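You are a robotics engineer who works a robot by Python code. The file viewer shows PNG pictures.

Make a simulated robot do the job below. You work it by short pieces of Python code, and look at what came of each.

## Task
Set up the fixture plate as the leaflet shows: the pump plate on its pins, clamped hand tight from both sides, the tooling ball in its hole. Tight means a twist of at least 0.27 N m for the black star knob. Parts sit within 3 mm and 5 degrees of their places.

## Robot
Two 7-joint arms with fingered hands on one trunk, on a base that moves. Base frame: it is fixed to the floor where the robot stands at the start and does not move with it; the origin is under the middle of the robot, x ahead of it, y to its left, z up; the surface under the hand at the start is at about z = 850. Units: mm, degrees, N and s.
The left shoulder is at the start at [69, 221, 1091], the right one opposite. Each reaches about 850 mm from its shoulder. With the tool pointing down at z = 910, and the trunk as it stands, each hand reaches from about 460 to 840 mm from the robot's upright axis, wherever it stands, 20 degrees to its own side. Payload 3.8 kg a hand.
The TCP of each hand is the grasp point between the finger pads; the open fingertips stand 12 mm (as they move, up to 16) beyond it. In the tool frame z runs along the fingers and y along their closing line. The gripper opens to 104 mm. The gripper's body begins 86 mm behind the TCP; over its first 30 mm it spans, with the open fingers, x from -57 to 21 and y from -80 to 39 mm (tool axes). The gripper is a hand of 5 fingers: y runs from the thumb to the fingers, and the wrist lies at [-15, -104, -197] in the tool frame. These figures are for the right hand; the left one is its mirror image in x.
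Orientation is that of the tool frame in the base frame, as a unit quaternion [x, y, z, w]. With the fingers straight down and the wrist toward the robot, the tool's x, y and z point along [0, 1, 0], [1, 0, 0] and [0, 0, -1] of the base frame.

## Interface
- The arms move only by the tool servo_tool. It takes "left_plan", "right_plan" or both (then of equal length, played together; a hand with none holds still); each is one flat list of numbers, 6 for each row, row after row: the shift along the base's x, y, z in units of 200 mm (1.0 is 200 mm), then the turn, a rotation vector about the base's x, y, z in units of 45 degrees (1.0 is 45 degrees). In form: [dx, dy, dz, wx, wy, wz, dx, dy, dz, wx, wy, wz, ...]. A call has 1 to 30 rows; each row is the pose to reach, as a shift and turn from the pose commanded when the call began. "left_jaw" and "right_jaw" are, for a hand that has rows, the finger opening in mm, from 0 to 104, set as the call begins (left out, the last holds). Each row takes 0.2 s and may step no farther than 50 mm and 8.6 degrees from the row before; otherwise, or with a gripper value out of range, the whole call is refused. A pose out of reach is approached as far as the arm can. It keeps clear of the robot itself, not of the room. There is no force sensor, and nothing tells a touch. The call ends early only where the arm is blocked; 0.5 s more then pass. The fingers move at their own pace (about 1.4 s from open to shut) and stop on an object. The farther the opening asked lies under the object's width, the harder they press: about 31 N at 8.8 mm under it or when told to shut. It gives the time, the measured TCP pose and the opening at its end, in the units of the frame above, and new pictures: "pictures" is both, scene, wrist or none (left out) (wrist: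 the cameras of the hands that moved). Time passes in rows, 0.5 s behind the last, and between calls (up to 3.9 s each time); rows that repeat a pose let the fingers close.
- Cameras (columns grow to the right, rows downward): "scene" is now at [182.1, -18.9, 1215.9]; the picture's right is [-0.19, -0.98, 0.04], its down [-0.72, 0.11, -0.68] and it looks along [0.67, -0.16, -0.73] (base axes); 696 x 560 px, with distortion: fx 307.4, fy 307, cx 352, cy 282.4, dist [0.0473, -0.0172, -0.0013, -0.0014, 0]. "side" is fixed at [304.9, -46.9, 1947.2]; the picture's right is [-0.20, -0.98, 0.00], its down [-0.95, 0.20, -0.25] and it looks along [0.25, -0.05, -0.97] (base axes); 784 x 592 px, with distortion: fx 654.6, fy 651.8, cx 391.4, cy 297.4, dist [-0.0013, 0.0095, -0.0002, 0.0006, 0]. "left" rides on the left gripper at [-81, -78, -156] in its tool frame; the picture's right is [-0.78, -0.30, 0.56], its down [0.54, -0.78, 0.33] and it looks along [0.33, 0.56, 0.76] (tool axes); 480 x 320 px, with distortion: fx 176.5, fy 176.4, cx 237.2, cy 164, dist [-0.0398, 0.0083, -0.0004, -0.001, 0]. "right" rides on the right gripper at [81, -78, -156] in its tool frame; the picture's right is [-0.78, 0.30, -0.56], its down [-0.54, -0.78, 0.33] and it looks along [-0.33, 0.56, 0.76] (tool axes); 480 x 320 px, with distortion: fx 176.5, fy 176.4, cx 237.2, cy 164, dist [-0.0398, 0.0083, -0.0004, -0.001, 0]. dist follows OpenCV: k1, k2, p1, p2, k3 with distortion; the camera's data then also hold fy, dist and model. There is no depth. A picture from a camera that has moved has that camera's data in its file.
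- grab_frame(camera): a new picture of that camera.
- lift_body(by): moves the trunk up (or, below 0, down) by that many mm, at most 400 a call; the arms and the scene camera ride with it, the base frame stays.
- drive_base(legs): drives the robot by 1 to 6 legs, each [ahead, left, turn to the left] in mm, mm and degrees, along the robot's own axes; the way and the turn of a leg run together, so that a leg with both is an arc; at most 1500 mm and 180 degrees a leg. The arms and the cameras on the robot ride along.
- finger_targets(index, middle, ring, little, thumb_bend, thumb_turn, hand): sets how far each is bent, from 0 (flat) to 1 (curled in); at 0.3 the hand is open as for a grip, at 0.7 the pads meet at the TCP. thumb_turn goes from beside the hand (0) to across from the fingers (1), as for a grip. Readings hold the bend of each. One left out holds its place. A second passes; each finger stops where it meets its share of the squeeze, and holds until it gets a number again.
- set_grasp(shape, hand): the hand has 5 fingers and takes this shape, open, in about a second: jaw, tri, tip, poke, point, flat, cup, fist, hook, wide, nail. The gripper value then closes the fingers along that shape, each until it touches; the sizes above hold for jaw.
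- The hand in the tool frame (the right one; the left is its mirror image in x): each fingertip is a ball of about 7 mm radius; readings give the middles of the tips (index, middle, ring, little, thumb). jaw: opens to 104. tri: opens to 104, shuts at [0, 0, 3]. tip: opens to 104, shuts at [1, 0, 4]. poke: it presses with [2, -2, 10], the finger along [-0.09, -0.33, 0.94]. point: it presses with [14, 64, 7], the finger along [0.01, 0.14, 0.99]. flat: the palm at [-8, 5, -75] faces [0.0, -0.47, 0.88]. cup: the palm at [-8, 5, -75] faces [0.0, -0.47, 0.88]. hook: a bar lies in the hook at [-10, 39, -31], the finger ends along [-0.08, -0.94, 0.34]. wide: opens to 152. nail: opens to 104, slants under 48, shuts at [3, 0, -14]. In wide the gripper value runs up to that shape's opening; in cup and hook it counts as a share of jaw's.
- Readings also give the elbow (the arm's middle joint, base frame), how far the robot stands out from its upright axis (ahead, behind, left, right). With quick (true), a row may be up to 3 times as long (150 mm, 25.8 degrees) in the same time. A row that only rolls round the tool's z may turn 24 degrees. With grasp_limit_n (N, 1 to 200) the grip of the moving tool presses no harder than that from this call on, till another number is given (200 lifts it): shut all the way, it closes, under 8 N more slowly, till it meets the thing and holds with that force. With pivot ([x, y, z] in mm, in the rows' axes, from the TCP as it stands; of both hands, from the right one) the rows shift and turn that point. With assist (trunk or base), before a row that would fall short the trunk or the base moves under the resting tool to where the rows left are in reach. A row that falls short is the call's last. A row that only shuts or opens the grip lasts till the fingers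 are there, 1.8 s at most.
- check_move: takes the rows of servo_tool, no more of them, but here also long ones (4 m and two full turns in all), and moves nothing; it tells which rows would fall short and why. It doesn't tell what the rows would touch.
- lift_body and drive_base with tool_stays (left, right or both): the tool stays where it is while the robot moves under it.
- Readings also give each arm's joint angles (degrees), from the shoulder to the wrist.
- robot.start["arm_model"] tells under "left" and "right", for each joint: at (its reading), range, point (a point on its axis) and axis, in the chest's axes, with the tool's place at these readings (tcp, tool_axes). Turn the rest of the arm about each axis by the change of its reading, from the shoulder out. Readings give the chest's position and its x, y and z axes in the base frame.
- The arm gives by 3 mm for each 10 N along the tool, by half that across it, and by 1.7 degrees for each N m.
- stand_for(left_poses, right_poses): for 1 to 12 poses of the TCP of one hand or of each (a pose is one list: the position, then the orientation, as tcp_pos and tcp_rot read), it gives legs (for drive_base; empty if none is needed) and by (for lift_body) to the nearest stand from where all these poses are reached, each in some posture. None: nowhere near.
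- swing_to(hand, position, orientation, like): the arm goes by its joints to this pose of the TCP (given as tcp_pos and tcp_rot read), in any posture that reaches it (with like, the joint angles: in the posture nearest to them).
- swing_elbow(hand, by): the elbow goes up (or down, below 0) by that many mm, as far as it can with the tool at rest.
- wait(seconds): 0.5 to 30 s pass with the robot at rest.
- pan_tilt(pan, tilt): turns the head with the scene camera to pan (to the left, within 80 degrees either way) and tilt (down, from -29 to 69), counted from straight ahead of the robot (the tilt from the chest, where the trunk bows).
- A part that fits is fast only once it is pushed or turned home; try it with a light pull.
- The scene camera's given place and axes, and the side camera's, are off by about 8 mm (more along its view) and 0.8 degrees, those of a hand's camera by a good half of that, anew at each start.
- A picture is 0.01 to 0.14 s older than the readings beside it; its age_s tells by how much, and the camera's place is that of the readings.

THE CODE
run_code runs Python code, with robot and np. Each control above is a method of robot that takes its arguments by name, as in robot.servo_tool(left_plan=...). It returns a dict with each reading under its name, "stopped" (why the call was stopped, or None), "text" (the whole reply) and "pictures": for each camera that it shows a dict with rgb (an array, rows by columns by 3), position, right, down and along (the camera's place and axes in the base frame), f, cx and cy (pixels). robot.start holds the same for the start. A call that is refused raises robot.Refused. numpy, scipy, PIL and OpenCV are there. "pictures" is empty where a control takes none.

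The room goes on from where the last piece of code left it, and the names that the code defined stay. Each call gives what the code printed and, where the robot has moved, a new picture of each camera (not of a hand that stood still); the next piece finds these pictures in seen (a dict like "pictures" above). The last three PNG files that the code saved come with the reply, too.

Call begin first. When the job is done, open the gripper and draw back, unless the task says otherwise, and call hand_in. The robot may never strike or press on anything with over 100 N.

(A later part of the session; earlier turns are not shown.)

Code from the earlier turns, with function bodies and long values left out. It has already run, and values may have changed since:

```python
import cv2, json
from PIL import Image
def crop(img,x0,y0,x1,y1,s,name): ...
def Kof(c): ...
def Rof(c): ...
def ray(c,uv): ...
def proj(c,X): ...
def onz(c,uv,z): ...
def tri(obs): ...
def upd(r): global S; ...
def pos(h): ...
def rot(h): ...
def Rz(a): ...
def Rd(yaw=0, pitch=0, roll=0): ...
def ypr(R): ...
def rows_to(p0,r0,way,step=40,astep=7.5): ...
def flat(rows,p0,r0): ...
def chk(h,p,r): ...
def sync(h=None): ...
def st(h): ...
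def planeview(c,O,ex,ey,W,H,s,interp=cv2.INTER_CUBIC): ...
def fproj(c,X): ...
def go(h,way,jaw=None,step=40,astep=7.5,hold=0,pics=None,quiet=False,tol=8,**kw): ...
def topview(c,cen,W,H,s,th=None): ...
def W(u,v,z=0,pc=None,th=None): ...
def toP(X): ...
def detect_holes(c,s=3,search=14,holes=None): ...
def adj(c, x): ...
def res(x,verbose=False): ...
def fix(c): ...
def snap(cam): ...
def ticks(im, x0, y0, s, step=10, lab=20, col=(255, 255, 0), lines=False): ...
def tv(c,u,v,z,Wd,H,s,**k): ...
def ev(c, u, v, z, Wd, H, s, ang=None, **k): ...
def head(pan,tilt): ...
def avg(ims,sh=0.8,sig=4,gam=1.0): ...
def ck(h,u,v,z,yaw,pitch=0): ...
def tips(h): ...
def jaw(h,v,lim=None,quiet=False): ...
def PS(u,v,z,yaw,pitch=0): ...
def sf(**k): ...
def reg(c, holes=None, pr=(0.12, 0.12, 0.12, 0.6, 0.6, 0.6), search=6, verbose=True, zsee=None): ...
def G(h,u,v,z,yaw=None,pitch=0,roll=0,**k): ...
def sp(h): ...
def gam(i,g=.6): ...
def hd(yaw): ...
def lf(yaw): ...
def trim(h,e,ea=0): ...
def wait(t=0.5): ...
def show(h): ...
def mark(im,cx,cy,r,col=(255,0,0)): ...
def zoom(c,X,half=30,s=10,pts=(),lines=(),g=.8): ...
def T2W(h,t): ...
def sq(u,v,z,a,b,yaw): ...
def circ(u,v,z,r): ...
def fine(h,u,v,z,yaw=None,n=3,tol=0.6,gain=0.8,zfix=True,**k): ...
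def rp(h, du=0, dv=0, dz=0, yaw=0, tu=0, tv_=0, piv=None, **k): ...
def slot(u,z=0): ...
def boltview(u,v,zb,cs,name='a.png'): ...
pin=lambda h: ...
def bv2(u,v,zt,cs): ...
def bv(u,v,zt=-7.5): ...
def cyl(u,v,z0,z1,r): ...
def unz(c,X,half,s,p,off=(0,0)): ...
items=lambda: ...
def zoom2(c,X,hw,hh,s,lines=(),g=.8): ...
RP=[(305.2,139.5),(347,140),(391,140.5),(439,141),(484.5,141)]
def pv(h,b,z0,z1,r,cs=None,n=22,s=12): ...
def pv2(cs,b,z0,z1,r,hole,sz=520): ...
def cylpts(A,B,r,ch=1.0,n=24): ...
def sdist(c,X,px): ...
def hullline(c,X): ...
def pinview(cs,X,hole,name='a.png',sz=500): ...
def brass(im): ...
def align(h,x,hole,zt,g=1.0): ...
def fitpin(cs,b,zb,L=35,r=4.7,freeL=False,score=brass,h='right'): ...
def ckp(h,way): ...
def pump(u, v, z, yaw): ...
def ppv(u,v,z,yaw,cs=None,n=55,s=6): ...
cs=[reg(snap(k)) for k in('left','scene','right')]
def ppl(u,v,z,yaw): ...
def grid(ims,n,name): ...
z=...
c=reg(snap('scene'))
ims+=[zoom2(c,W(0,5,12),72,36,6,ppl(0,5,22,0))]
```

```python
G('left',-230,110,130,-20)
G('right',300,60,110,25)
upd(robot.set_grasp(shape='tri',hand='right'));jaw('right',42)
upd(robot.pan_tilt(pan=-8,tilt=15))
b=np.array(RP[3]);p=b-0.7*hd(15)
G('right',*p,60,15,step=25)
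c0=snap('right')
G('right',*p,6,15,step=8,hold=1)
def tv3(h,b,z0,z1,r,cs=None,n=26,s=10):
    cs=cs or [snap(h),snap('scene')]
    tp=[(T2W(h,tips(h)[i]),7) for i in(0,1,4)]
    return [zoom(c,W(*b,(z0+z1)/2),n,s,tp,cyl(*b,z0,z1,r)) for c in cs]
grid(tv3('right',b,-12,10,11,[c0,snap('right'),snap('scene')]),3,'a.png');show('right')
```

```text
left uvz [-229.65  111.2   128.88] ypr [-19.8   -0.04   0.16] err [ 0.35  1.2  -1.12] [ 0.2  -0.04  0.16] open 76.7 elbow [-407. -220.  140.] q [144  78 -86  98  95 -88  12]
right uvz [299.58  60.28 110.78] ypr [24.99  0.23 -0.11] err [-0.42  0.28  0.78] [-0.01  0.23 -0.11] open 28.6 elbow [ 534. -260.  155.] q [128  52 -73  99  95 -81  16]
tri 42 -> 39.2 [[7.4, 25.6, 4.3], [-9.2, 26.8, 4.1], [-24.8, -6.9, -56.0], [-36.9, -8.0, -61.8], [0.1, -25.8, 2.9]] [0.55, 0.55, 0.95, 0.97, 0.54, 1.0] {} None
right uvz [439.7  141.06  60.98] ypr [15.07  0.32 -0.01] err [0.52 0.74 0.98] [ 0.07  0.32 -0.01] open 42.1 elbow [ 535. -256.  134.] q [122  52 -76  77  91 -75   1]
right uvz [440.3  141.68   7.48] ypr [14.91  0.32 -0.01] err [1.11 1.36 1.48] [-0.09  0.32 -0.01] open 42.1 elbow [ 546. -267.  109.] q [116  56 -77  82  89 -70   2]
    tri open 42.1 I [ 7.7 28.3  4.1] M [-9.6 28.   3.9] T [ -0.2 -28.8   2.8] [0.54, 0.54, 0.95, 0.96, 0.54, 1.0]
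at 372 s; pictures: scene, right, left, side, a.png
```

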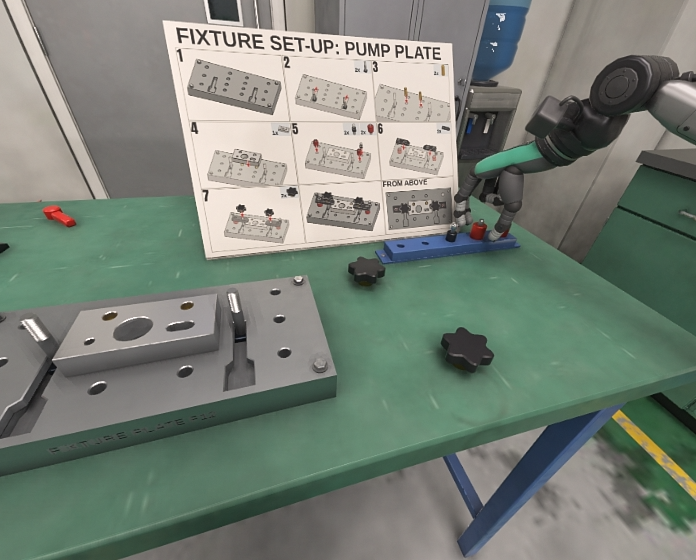

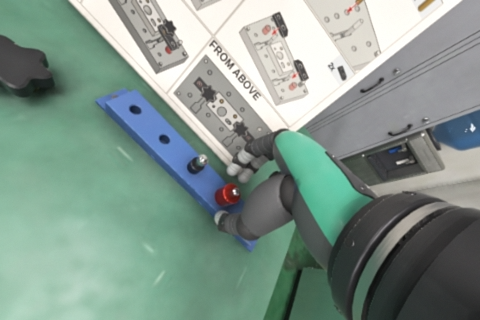

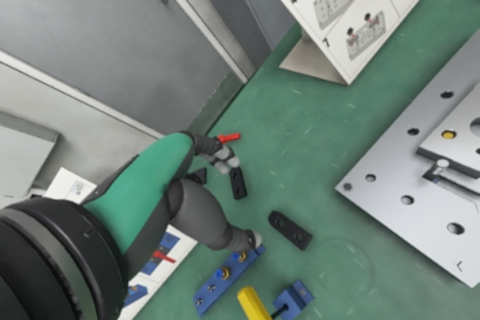

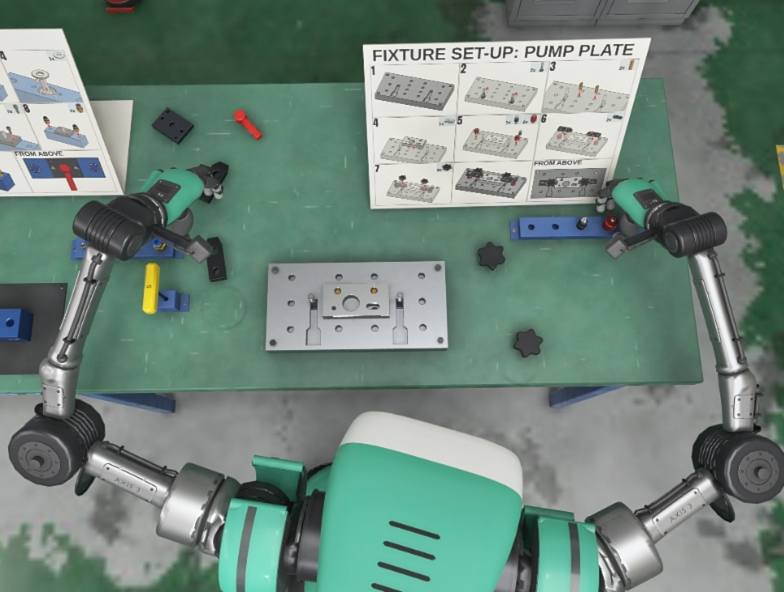

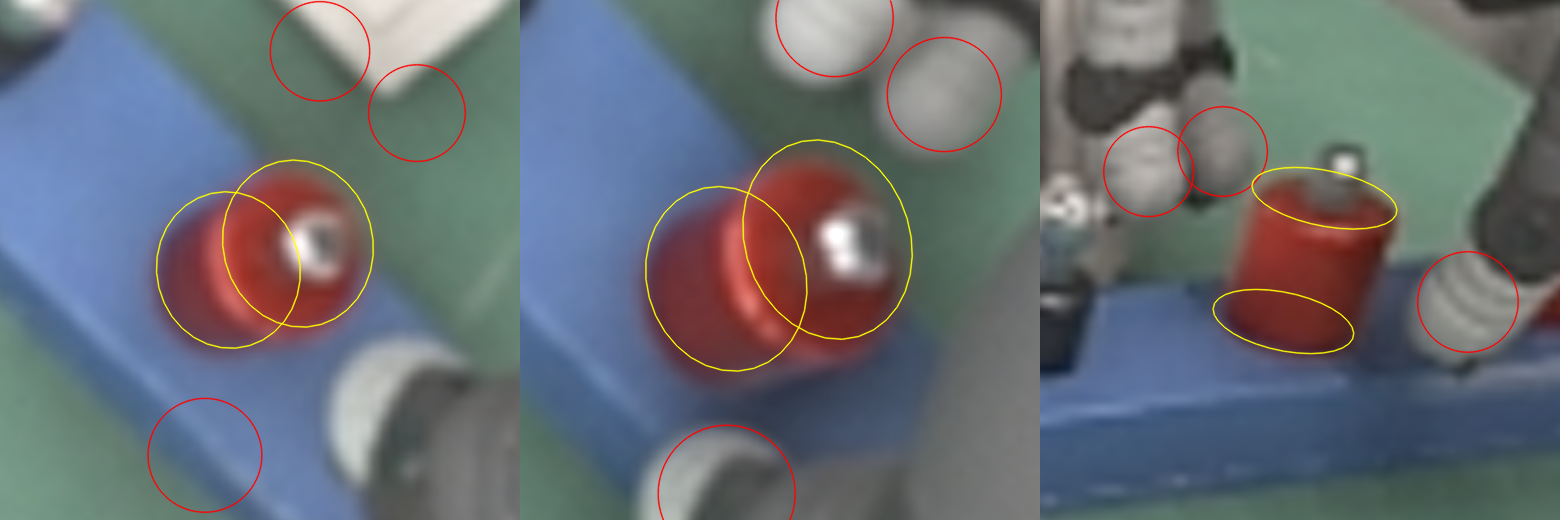

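```python
trim('right',[0.7,0.9,1.0])
b=np.array([439.3,139.3]);p=b-0.7*hd(15)
G('right',*p,5.5,15,hold=1)
jaw('right',0,lim=6);jaw('right',0,lim=15)
ims=tv3('right',b,-12,10,11,n=26,s=8)
rp('right',0,0,8,step=2);rp('right',0,0,20,step=3);show('right')
ims+=tv3('right',b,16,38,11,n=26,s=8)
grid(ims,4,'a.png')
```

```text
right uvz [438.8  137.74   5.18] ypr [14.91  0.24 -0.09] err [-0.69 -0.89 -0.32] [-0.09  0.24 -0.09] open 42.1 elbow [ 547. -270.  106.] q [116  56 -77  82  89 -69   2]
tri 0 -> 12.5 [[9.2, 14.0, 3.9], [-9.3, 14.0, 3.9], [-25.1, -7.0, -59.8], [-36.2, -8.0, -66.4], [-0.2, -15.7, 3.5]] [0.64, 0.64, 0.98, 0.99, 0.65, 1.0] {} None
tri 0 -> 12.6 [[9.5, 12.9, 5.0], [-10.2, 13.3, 3.4], [-25.0, -6.5, -65.1], [-36.1, -6.2, -70.0], [0.2, -14.9, 2.7]] [0.65, 0.65, 1.0, 1.0, 0.65, 1.0] {} None
right uvz [438.6  139.33  12.68] ypr [14.91  0.32 -0.01] err [-0.88  0.7  -0.82] [-0.09  0.32 -0.01] open 12.6 elbow [ 544. -266.  111.] q [116  56 -76  82  89 -70   2]
right uvz [438.77 140.07  32.58] ypr [14.91  0.32 -0.01] err [-0.72  1.45 -0.92] [-0.09  0.32 -0.01] open 12.9 elbow [ 542. -262.  123.] q [121  55 -79  80  91 -72   2]
    tri open 12.9 I [ 8.2 11.8  3.6] M [-10.2  13.3   3.4] T [  0.2 -14.9   2.7] [0.66, 0.65, 1.0, 1.0, 0.64, 1.0]
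at 378 s; pictures: scene, right, side, a.png
```

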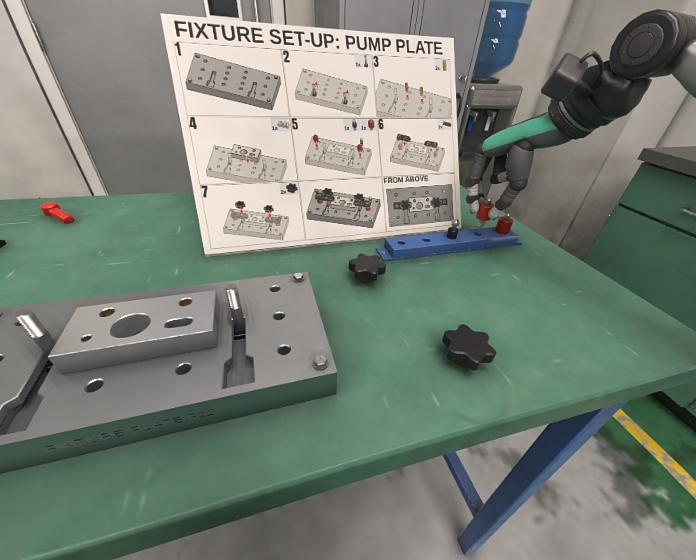

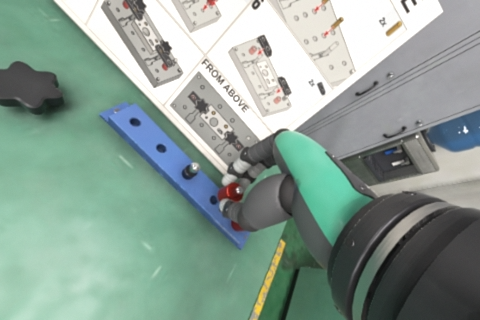

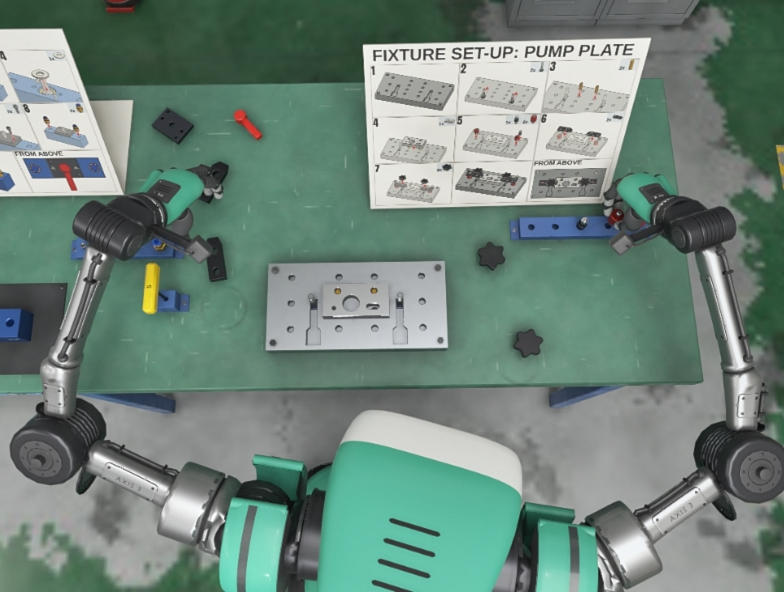

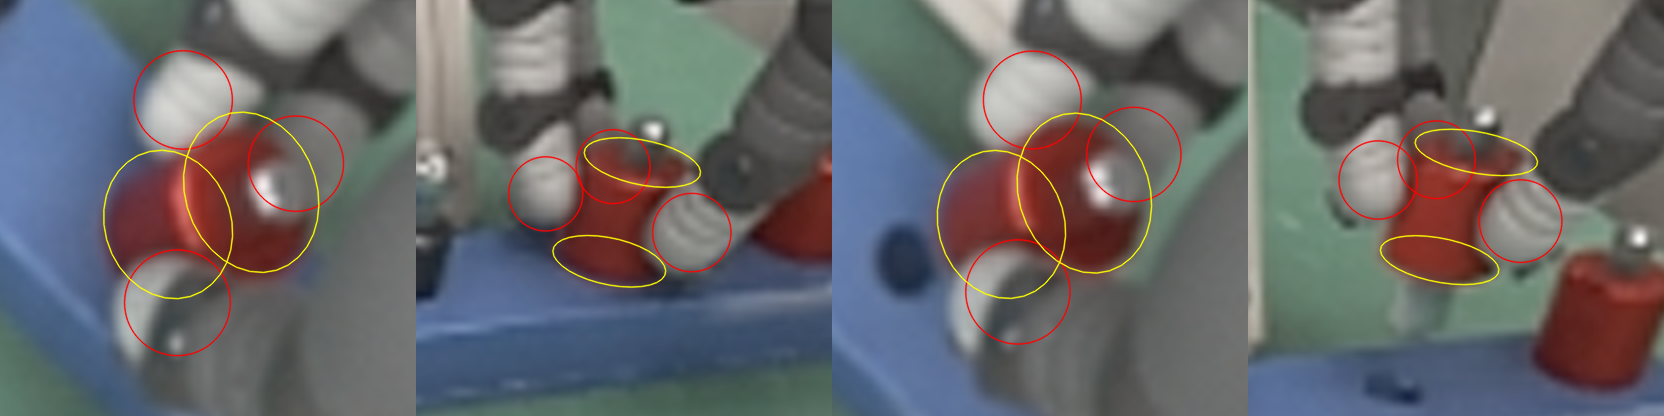

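```python
G('left',-270,140,130,-20)
G('right',420,110,100,15,step=20)
upd(robot.pan_tilt(pan=28,tilt=20))
ckp('right',[(100,20,105,10),(-110,5,105,-10),(-110,5,18,-10)])
G('right',100,20,105,10,step=35)
G('right',-110,5,105,-10,step=35)
hole=(-110,5)
G('right',-110,5,42,-10,step=12,hold=1);show('right')
cs=[reg(snap(k)) for k in('right','scene','left')]
def supl(u,v,zb): return cyl(u,v,zb,zb+22,10.7)+[circ(u,v,zb-15,4.7),circ(u,v,zb+30,4)]
grid([zoom(c,W(*hole,22),n,s,[],supl(*hole,24.5)+[circ(*hole,0,6.2)]) for c,n,s in zip(cs,(28,38,20),(11,8,15))],3,'a.png')
```

```text
left uvz [-270.72  139.83  128.78] ypr [-19.9   -0.1    0.06] err [-0.72 -0.17 -1.22] [ 0.1  -0.1   0.06] open 76.7 elbow [-398. -212.  140.] q [143  75 -86  87  95 -87   3]
right uvz [418.99 107.68  99.68] ypr [14.91  0.32 -0.01] err [-1.01 -2.32 -0.32] [-0.09  0.32 -0.01] open 12.1 elbow [ 540. -267.  143.] q [127  55 -75  84  92 -81   6]
every row is in reach
right uvz [ 97.98  19.26 103.68] ypr [10.45 -0.16 -0.  ] err [-2.02 -0.74 -1.32] [ 0.45 -0.16 -0.  ] open 12.0 elbow [ 431. -185.  209.] q [137  25 -79 104  85 -87  62]
right uvz [-110.28    2.42  105.58] ypr [-9.85  0.03 -0.16] err [-0.28 -2.58  0.58] [ 0.15  0.03 -0.16] open 11.8 elbow [ 196. -179.  233.] q [145 -21 -81  64  82 -98  85]
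right uvz [-111.29    4.57   40.58] ypr [-9.85  0.03 -0.16] err [-1.29 -0.43 -1.42] [ 0.15  0.03 -0.16] open 11.8 elbow [ 208. -167.  225.] q [142 -19 -89  72  83 -92  92]
    tri open 11.8 I [ 9.6 13.   3.2] M [-7.7 12.9  3.9] T [  1.  -16.6   3.2] [0.66, 0.65, 1.0, 1.0, 0.64, 1.0]
reg right 5 rms 0.08 plate seen off by [-1.97 -1.44] cam shift [ 0.61 -0.61  0.1 ]
reg scene 10 rms 0.08 plate seen off by [0.04 0.01] cam shift [ 0.16  0.25 -0.2 ]
reg left too few 2
at 390 s; pictures: scene, right, left, side, a.png
```

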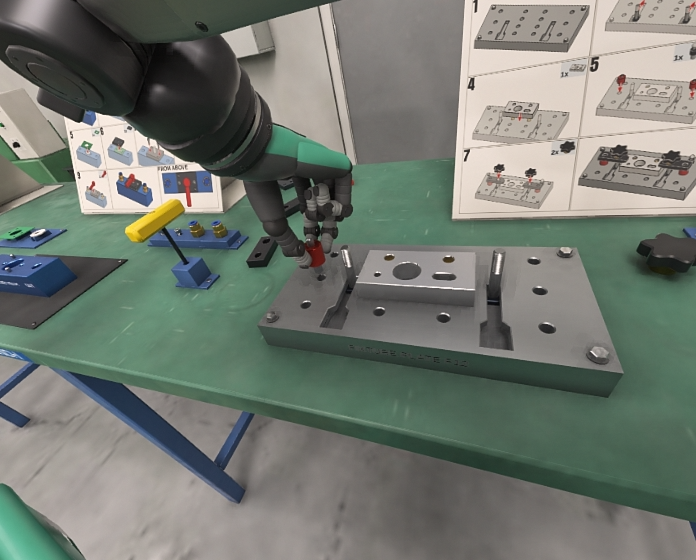

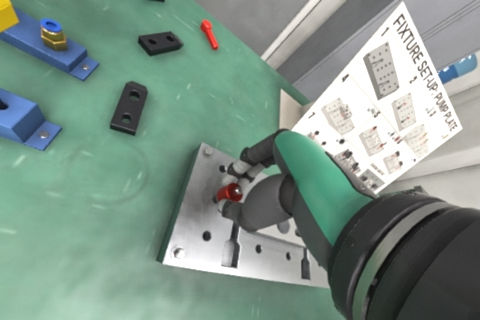

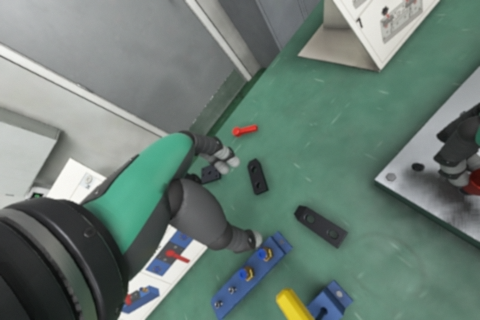

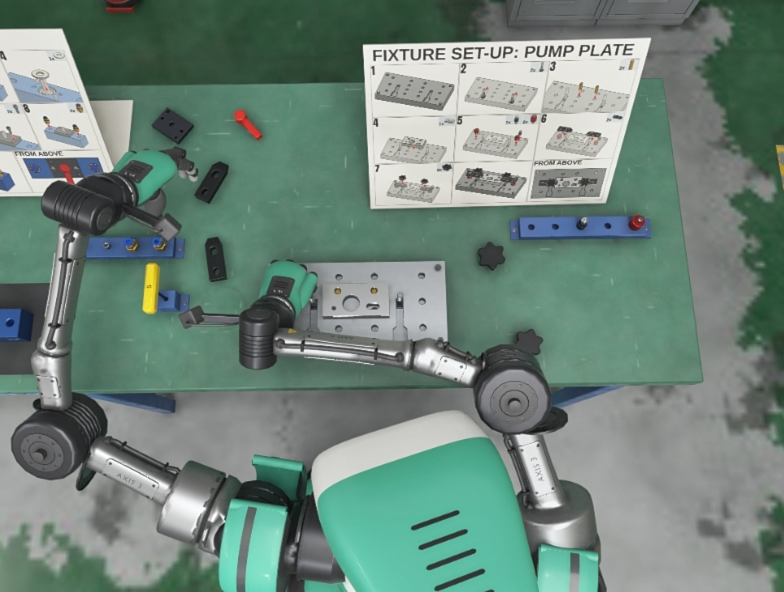

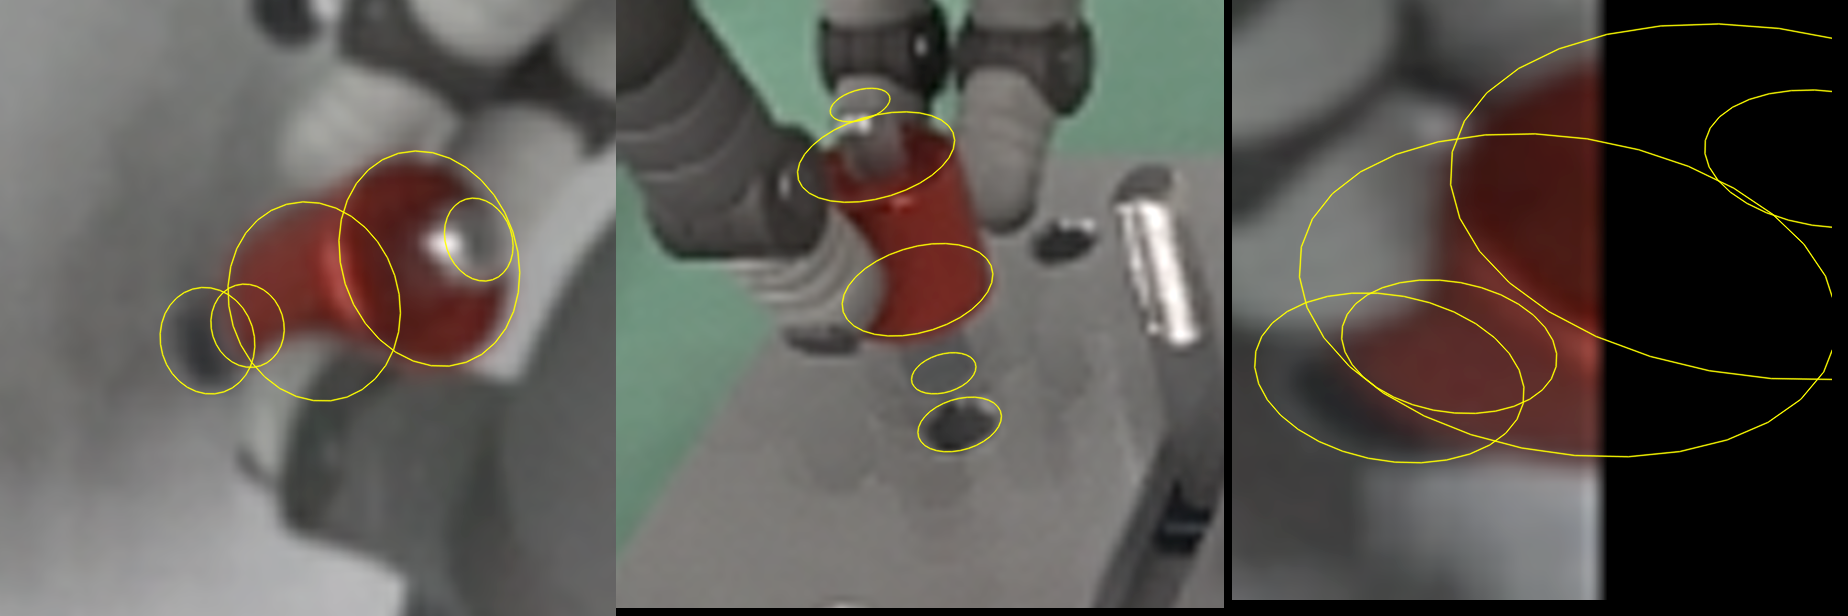

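```python
def sv(hole,zb,fn=supl,reg_=True):
    cs=[snap('right'),reg(snap('scene'),verbose=False)]
    return [zoom(c,W(*hole,zb+5),n,s,[],fn(*hole,zb)+[circ(*hole,0,6.2)]) for c,n,s in zip(cs,(25,30),(8,7))]
rp('right',0.8,0.5,-6,step=3,hold=1);ims=[sv(hole,17)];zb=17
for dz in(-5,-5):
    zb+=dz;rp('right',0,0,dz,step=1.5,hold=1);show('right');ims.append(sv(hole,zb))
grid([a for a,b in ims]+[b for a,b in ims],3,'a.png')
```

```text
right uvz [-109.42    5.43   35.38] ypr [-9.85  0.03 -0.16] err [-0.22 -0.07 -0.62] [ 0.15  0.03 -0.16] open 11.8 elbow [ 211. -164.  221.] q [142 -19 -89  73  83 -92  92]
right uvz [-109.79    5.26   29.68] ypr [-9.75  0.03 -0.16] err [-0.59 -0.24 -1.32] [ 0.25  0.03 -0.16] open 11.8 elbow [ 210. -165.  220.] q [142 -19 -90  74  82 -91  93]
    tri open 11.8 I [ 9.6 13.   3.2] M [-7.7 12.9  3.9] T [  1.  -16.6   3.2] [0.66, 0.65, 1.0, 1.0, 0.64, 1.0]
right uvz [-110.33    4.85   24.78] ypr [-9.75  0.03 -0.16] err [-1.13 -0.65 -1.22] [ 0.25  0.03 -0.16] open 11.8 elbow [ 210. -165.  213.] q [141 -19 -90  74  82 -91  93]
    tri open 11.8 I [ 9.6 13.   3.2] M [-7.7 12.9  3.9] T [  1.  -16.6   3.2] [0.66, 0.65, 1.0, 1.0, 0.64, 1.0]
at 393 s; pictures: scene, right, side, a.png
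```

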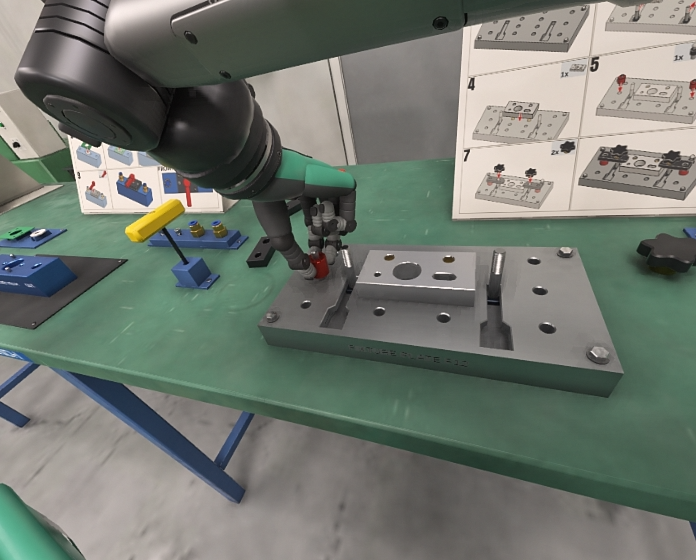

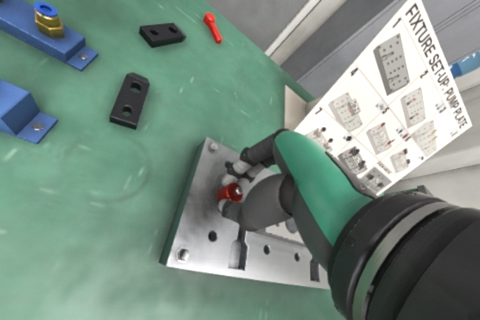

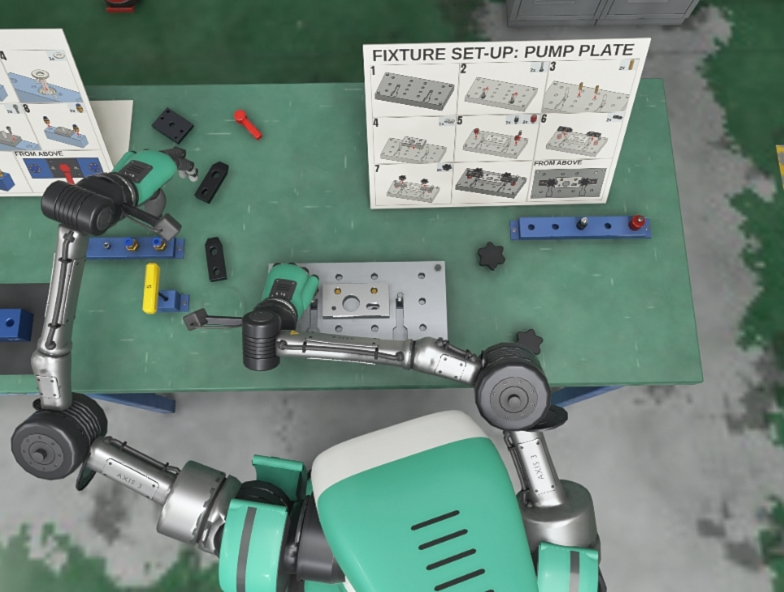

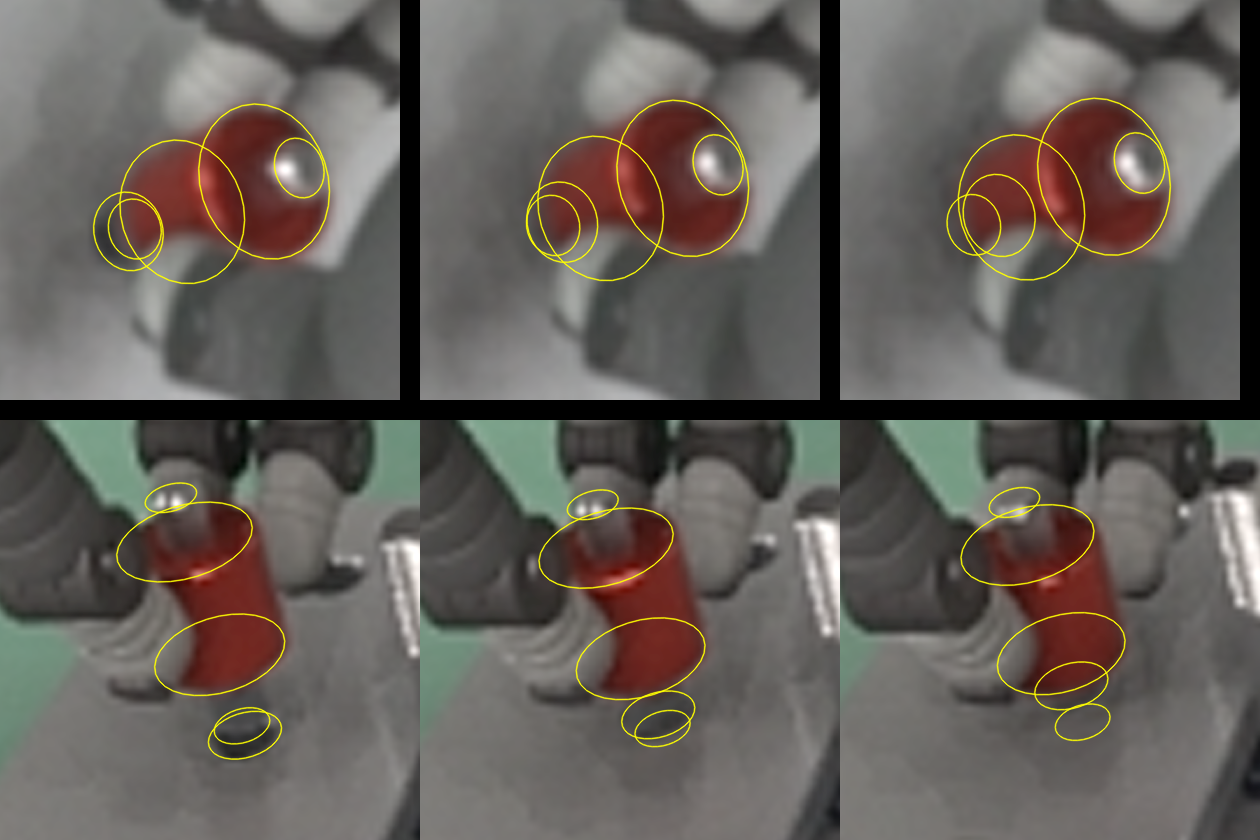

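```python
rp('right',0,0,-7.3,step=1.5,hold=1);show('right')
jaw('right',42);wait(0.5)
rp('right',0,0,90,step=12)
G('right',100,30,110,10,step=35)
c=reg(snap('scene'));ims=[zoom(c,W(*hole,12),26,10,[],supl(*hole,0)[:2])]
trim('right',[-0.7,-0.6,-0.8])
b=np.array([484.8,139.3]);p=b-0.7*hd(15)
G('right',*p,100,15,step=40)
upd(robot.pan_tilt(pan=-8,tilt=15))
G('right',*p,50,15,step=20)
G('right',*p,5.5,15,step=8,hold=1)
grid(ims+tv3('right',b,-12,10,11),3,'a.png');show('right')
```

```text
right uvz [-111.12    4.2    17.98] ypr [-9.85  0.03 -0.16] err [-1.92 -1.3  -0.72] [ 0.15  0.03 -0.16] open 11.8 elbow [ 207. -162.  211.] q [140 -19 -90  75  82 -90  94]
    tri open 11.8 I [ 9.6 13.   3.2] M [-7.7 12.9  3.9] T [  1.  -16.6   3.2] [0.66, 0.65, 1.0, 1.0, 0.64, 1.0]
tri 42 -> 40.4 [[8.6, 27.7, 3.8], [-8.3, 28.1, 4.5], [-24.6, -5.9, -57.1], [-37.1, -8.3, -63.8], [-0.1, -29.3, 2.6]] [0.53, 0.54, 0.96, 0.97, 0.55, 1.0] {} None
right uvz [-110.32    5.36  106.78] ypr [-9.75  0.03 -0.16] err [-1.12 -0.14 -1.92] [ 0.25  0.03 -0.16] open 40.5 elbow [ 199. -179.  233.] q [145 -21 -80  64  82 -98  84]
right uvz [ 99.11  29.54 108.98] ypr [10.12 -0.24  0.08] err [-0.89 -0.46 -1.02] [ 0.12 -0.24  0.08] open 40.5 elbow [ 425. -187.  220.] q [140  25 -82 101  87 -85  60]
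reg scene 8 rms 0.04 plate seen off by [-0.3  -0.05] cam shift [ 0.18  0.11 -0.07]
right uvz [485.5  136.62 101.18] ypr [14.91 -0.09 -0.24] err [ 0.52 -2.01  1.18] [-0.09 -0.09 -0.24] open 40.5 elbow [ 529. -251.  150.] q [130  51 -80  66  96 -80  -8]
right uvz [485.18 137.27  49.68] ypr [14.98 -0.16  0.01] err [ 0.19 -1.36 -0.32] [-0.02 -0.16  0.01] open 40.5 elbow [ 544. -267.  130.] q [124  55 -80  72  94 -75  -6]
right uvz [486.31 139.92   4.18] ypr [14.98 -0.16  0.01] err [ 1.32  1.3  -1.32] [-0.02 -0.16  0.01] open 40.5 elbow [ 550. -277.  117.] q [120  57 -82  76  94 -69  -6]
    tri open 40.5 I [ 8.6 27.7  3.8] M [-8.3 28.1  4.5] T [ -0.1 -29.3   2.6] [0.53, 0.54, 0.95, 0.96, 0.55, 1.0]
at 408 s; pictures: scene, right, side, a.png
```

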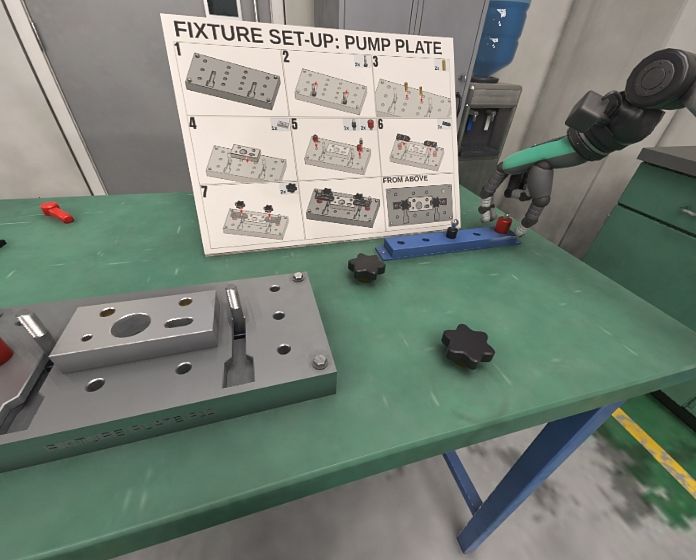

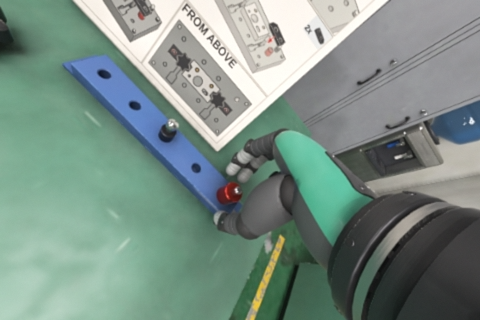

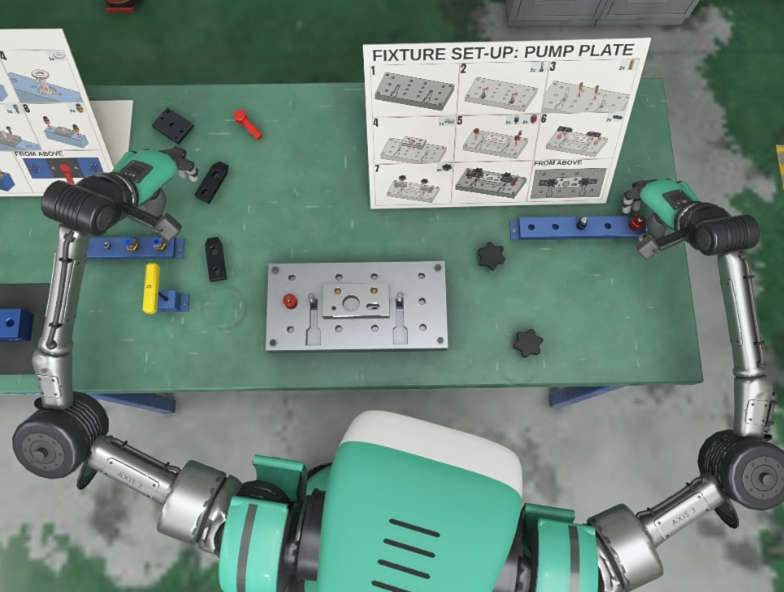

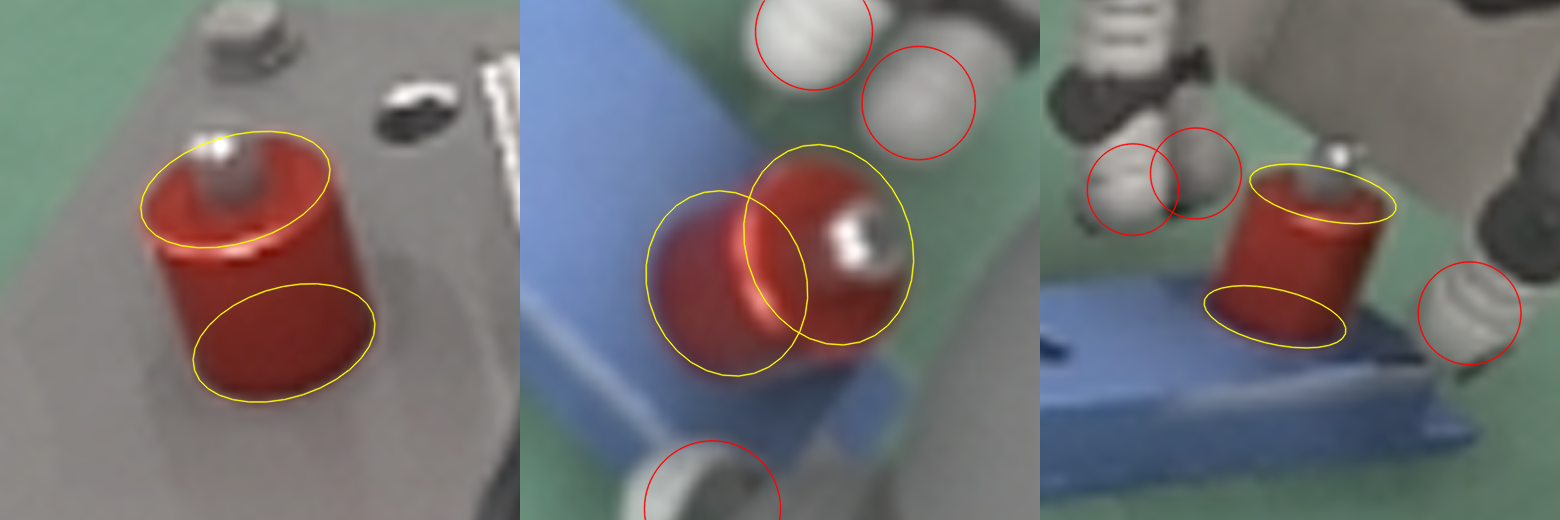

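```python
rp('right',-0.3,-0.3,0.3,hold=1)
jaw('right',0,lim=6);jaw('right',0,lim=15)
rp('right',0,0,8,step=2);rp('right',0,0,20,step=3);show('right')
G('right',470,110,100,15,step=20)
upd(robot.pan_tilt(pan=12,tilt=20))
hole=(110,5)
G('right',110,5,100,35,step=35)
G('right',110,5,41,35,step=12,hold=1);show('right')
cs=[reg(snap(k)) for k in('right','scene')]
grid([zoom(c,W(*hole,22),n,s,[],supl(*hole,23.5)+[circ(*hole,0,6.2)]) for c,n,s in zip(cs,(28,40),(12,9))],2,'a.png')
```

```text
right uvz [486.19 140.     4.48] ypr [14.98 -0.16  0.01] err [ 1.51  1.68 -1.32] [-0.02 -0.16  0.01] open 40.5 elbow [ 550. -277.  117.] q [120  57 -82  76  94 -69  -6]
tri 0 -> 13.2 [[9.1, 11.4, 4.4], [-9.4, 13.4, 3.8], [-25.1, -6.1, -60.1], [-36.0, -7.8, -66.3], [0.1, -15.7, 2.5]] [0.66, 0.65, 0.98, 0.99, 0.65, 1.0] {} None
tri 0 -> 12.2 [[10.4, 11.8, 4.2], [-8.1, 13.8, 4.2], [-25.5, -5.8, -64.5], [-35.9, -6.9, -69.9], [0.8, -15.0, 3.1]] [0.66, 0.65, 1.0, 1.0, 0.65, 1.0] {} None
right uvz [483.22 139.55  13.68] ypr [14.98 -0.16  0.01] err [-1.46  1.22 -0.12] [-0.02 -0.16  0.01] open 12.2 elbow [ 546. -274.  120.] q [120  57 -81  75  94 -70  -6]
right uvz [483.34 138.35  33.48] ypr [14.98 -0.16  0.01] err [-1.34  0.03 -0.32] [-0.02 -0.16  0.01] open 12.1 elbow [ 546. -268.  123.] q [122  56 -80  74  94 -72  -6]
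    tri open 12.1 I [10.4 11.8  4.2] M [-8.1 13.8  4.2] T [  0.8 -15.    3.1] [0.66, 0.65, 1.0, 1.0, 0.64, 1.0]
right uvz [469.73 110.57 100.38] ypr [15.07 -0.16  0.01] err [-0.27  0.57  0.38] [ 0.07 -0.16  0.01] open 12.1 elbow [ 546. -279.  147.] q [130  56 -80  76  96 -80  -2]
right uvz [109.59   4.54  99.98] ypr [35.11 -0.03  0.25] err [-0.41 -0.46 -0.02] [ 0.11 -0.03  0.25] open 12.7 elbow [ 465. -194.  182.] q [130  33 -75 107  92 -78  35]
right uvz [110.45   4.3   40.38] ypr [35.11 -0.19 -0.12] err [ 0.45 -0.7  -0.62] [ 0.11 -0.19 -0.12] open 12.7 elbow [ 475. -195.  154.] q [124  35 -78 114  86 -74  38]
    tri open 12.7 I [10.4 11.8  4.2] M [-8.1 13.8  4.2] T [  0.8 -15.    3.1] [0.66, 0.65, 1.0, 1.0, 0.64, 1.0]
reg right 9 rms 0.16 plate seen off by [-0.8  -0.06] cam shift [ 0.06 -0.73  0.02]
reg scene 7 rms 0.08 plate seen off by [ 0.11 -0.08] cam shift [ 0.3  -0.25 -0.17]
at 423 s; pictures: scene, right, side, a.png
```

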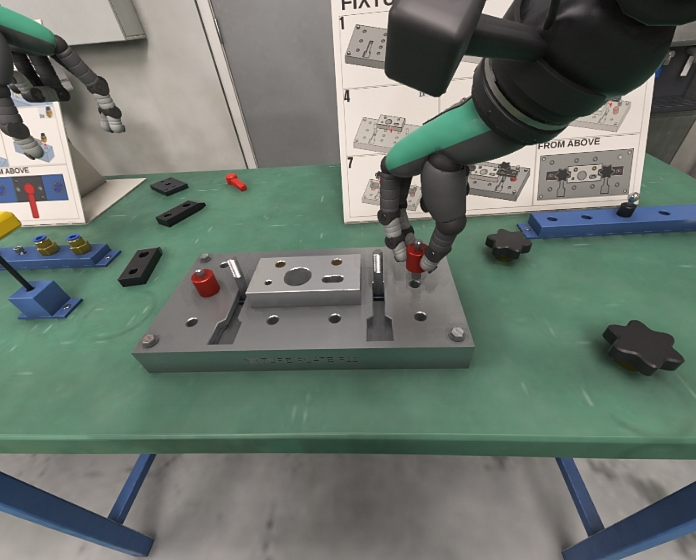

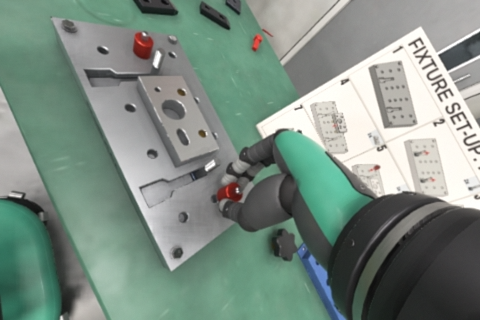

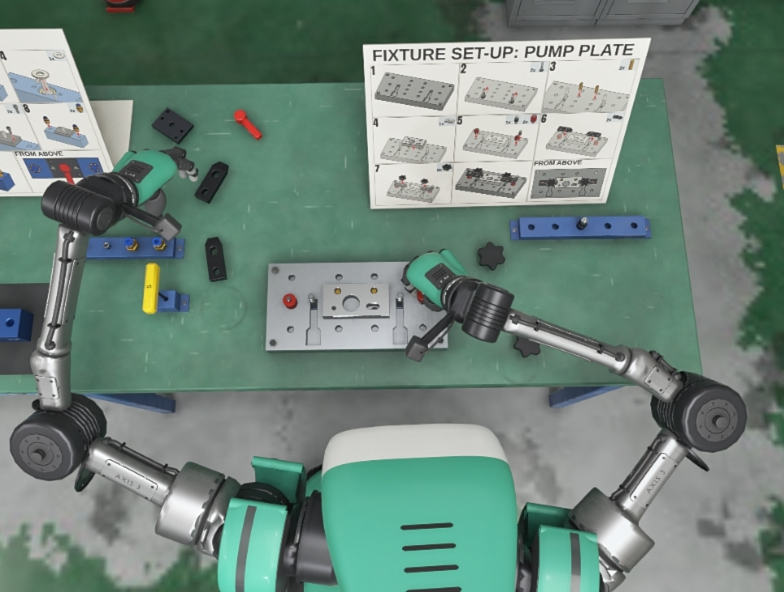

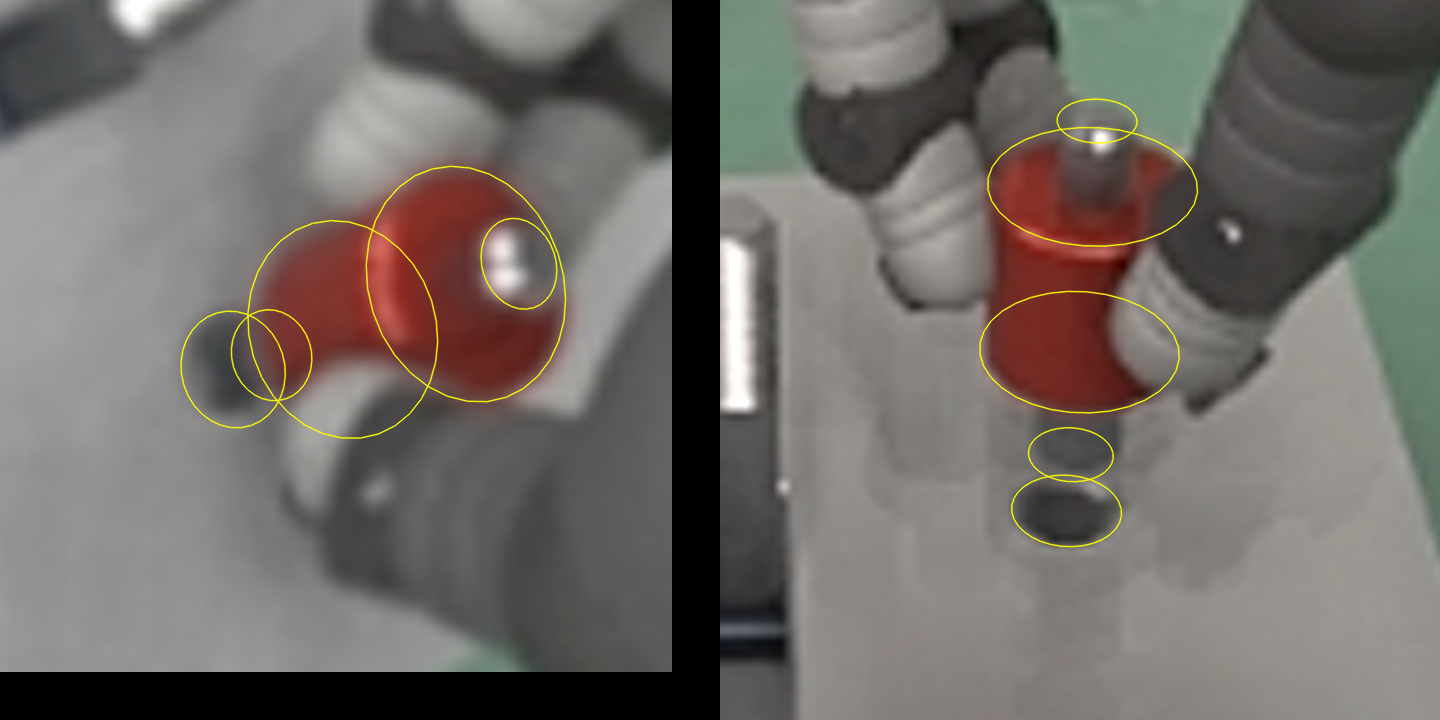

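```python
rp('right',-0.6,0.2,-6.5,step=3,hold=1);ims=[sv(hole,17)];zb=17
for dz in(-5,-5):
    zb+=dz;rp('right',0,0,dz,step=1.5,hold=1);show('right');ims.append(sv(hole,zb))
grid([a for a,b in ims]+[b for a,b in ims],3,'a.png')
```

```text
right uvz [109.41   5.52  33.98] ypr [35.11 -0.19 -0.12] err [ 0.01  0.32 -0.52] [ 0.11 -0.19 -0.12] open 11.8 elbow [ 475. -194.  151.] q [124  35 -78 114  85 -73  38]
right uvz [109.05   4.74  28.18] ypr [35.11 -0.19 -0.12] err [-0.35 -0.46 -1.32] [ 0.11 -0.19 -0.12] open 11.7 elbow [ 478. -197.  152.] q [123  36 -80 114  84 -72  38]
    tri open 11.7 I [ 9.6 11.4  3.9] M [-8.1 13.8  4.2] T [  0.3 -16.7   3.3] [0.66, 0.65, 1.0, 1.0, 0.64, 1.0]
right uvz [108.28   5.01  23.58] ypr [35.11 -0.19 -0.12] err [-1.12 -0.19 -0.92] [ 0.11 -0.19 -0.12] open 11.7 elbow [ 478. -197.  153.] q [123  36 -80 115  84 -72  39]
    tri open 11.7 I [ 9.6 11.4  3.9] M [-8.1 13.8  4.2] T [  0.3 -16.7   3.3] [0.66, 0.65, 1.0, 1.0, 0.64, 1.0]
at 426 s; pictures: scene, right, side, a.png
```

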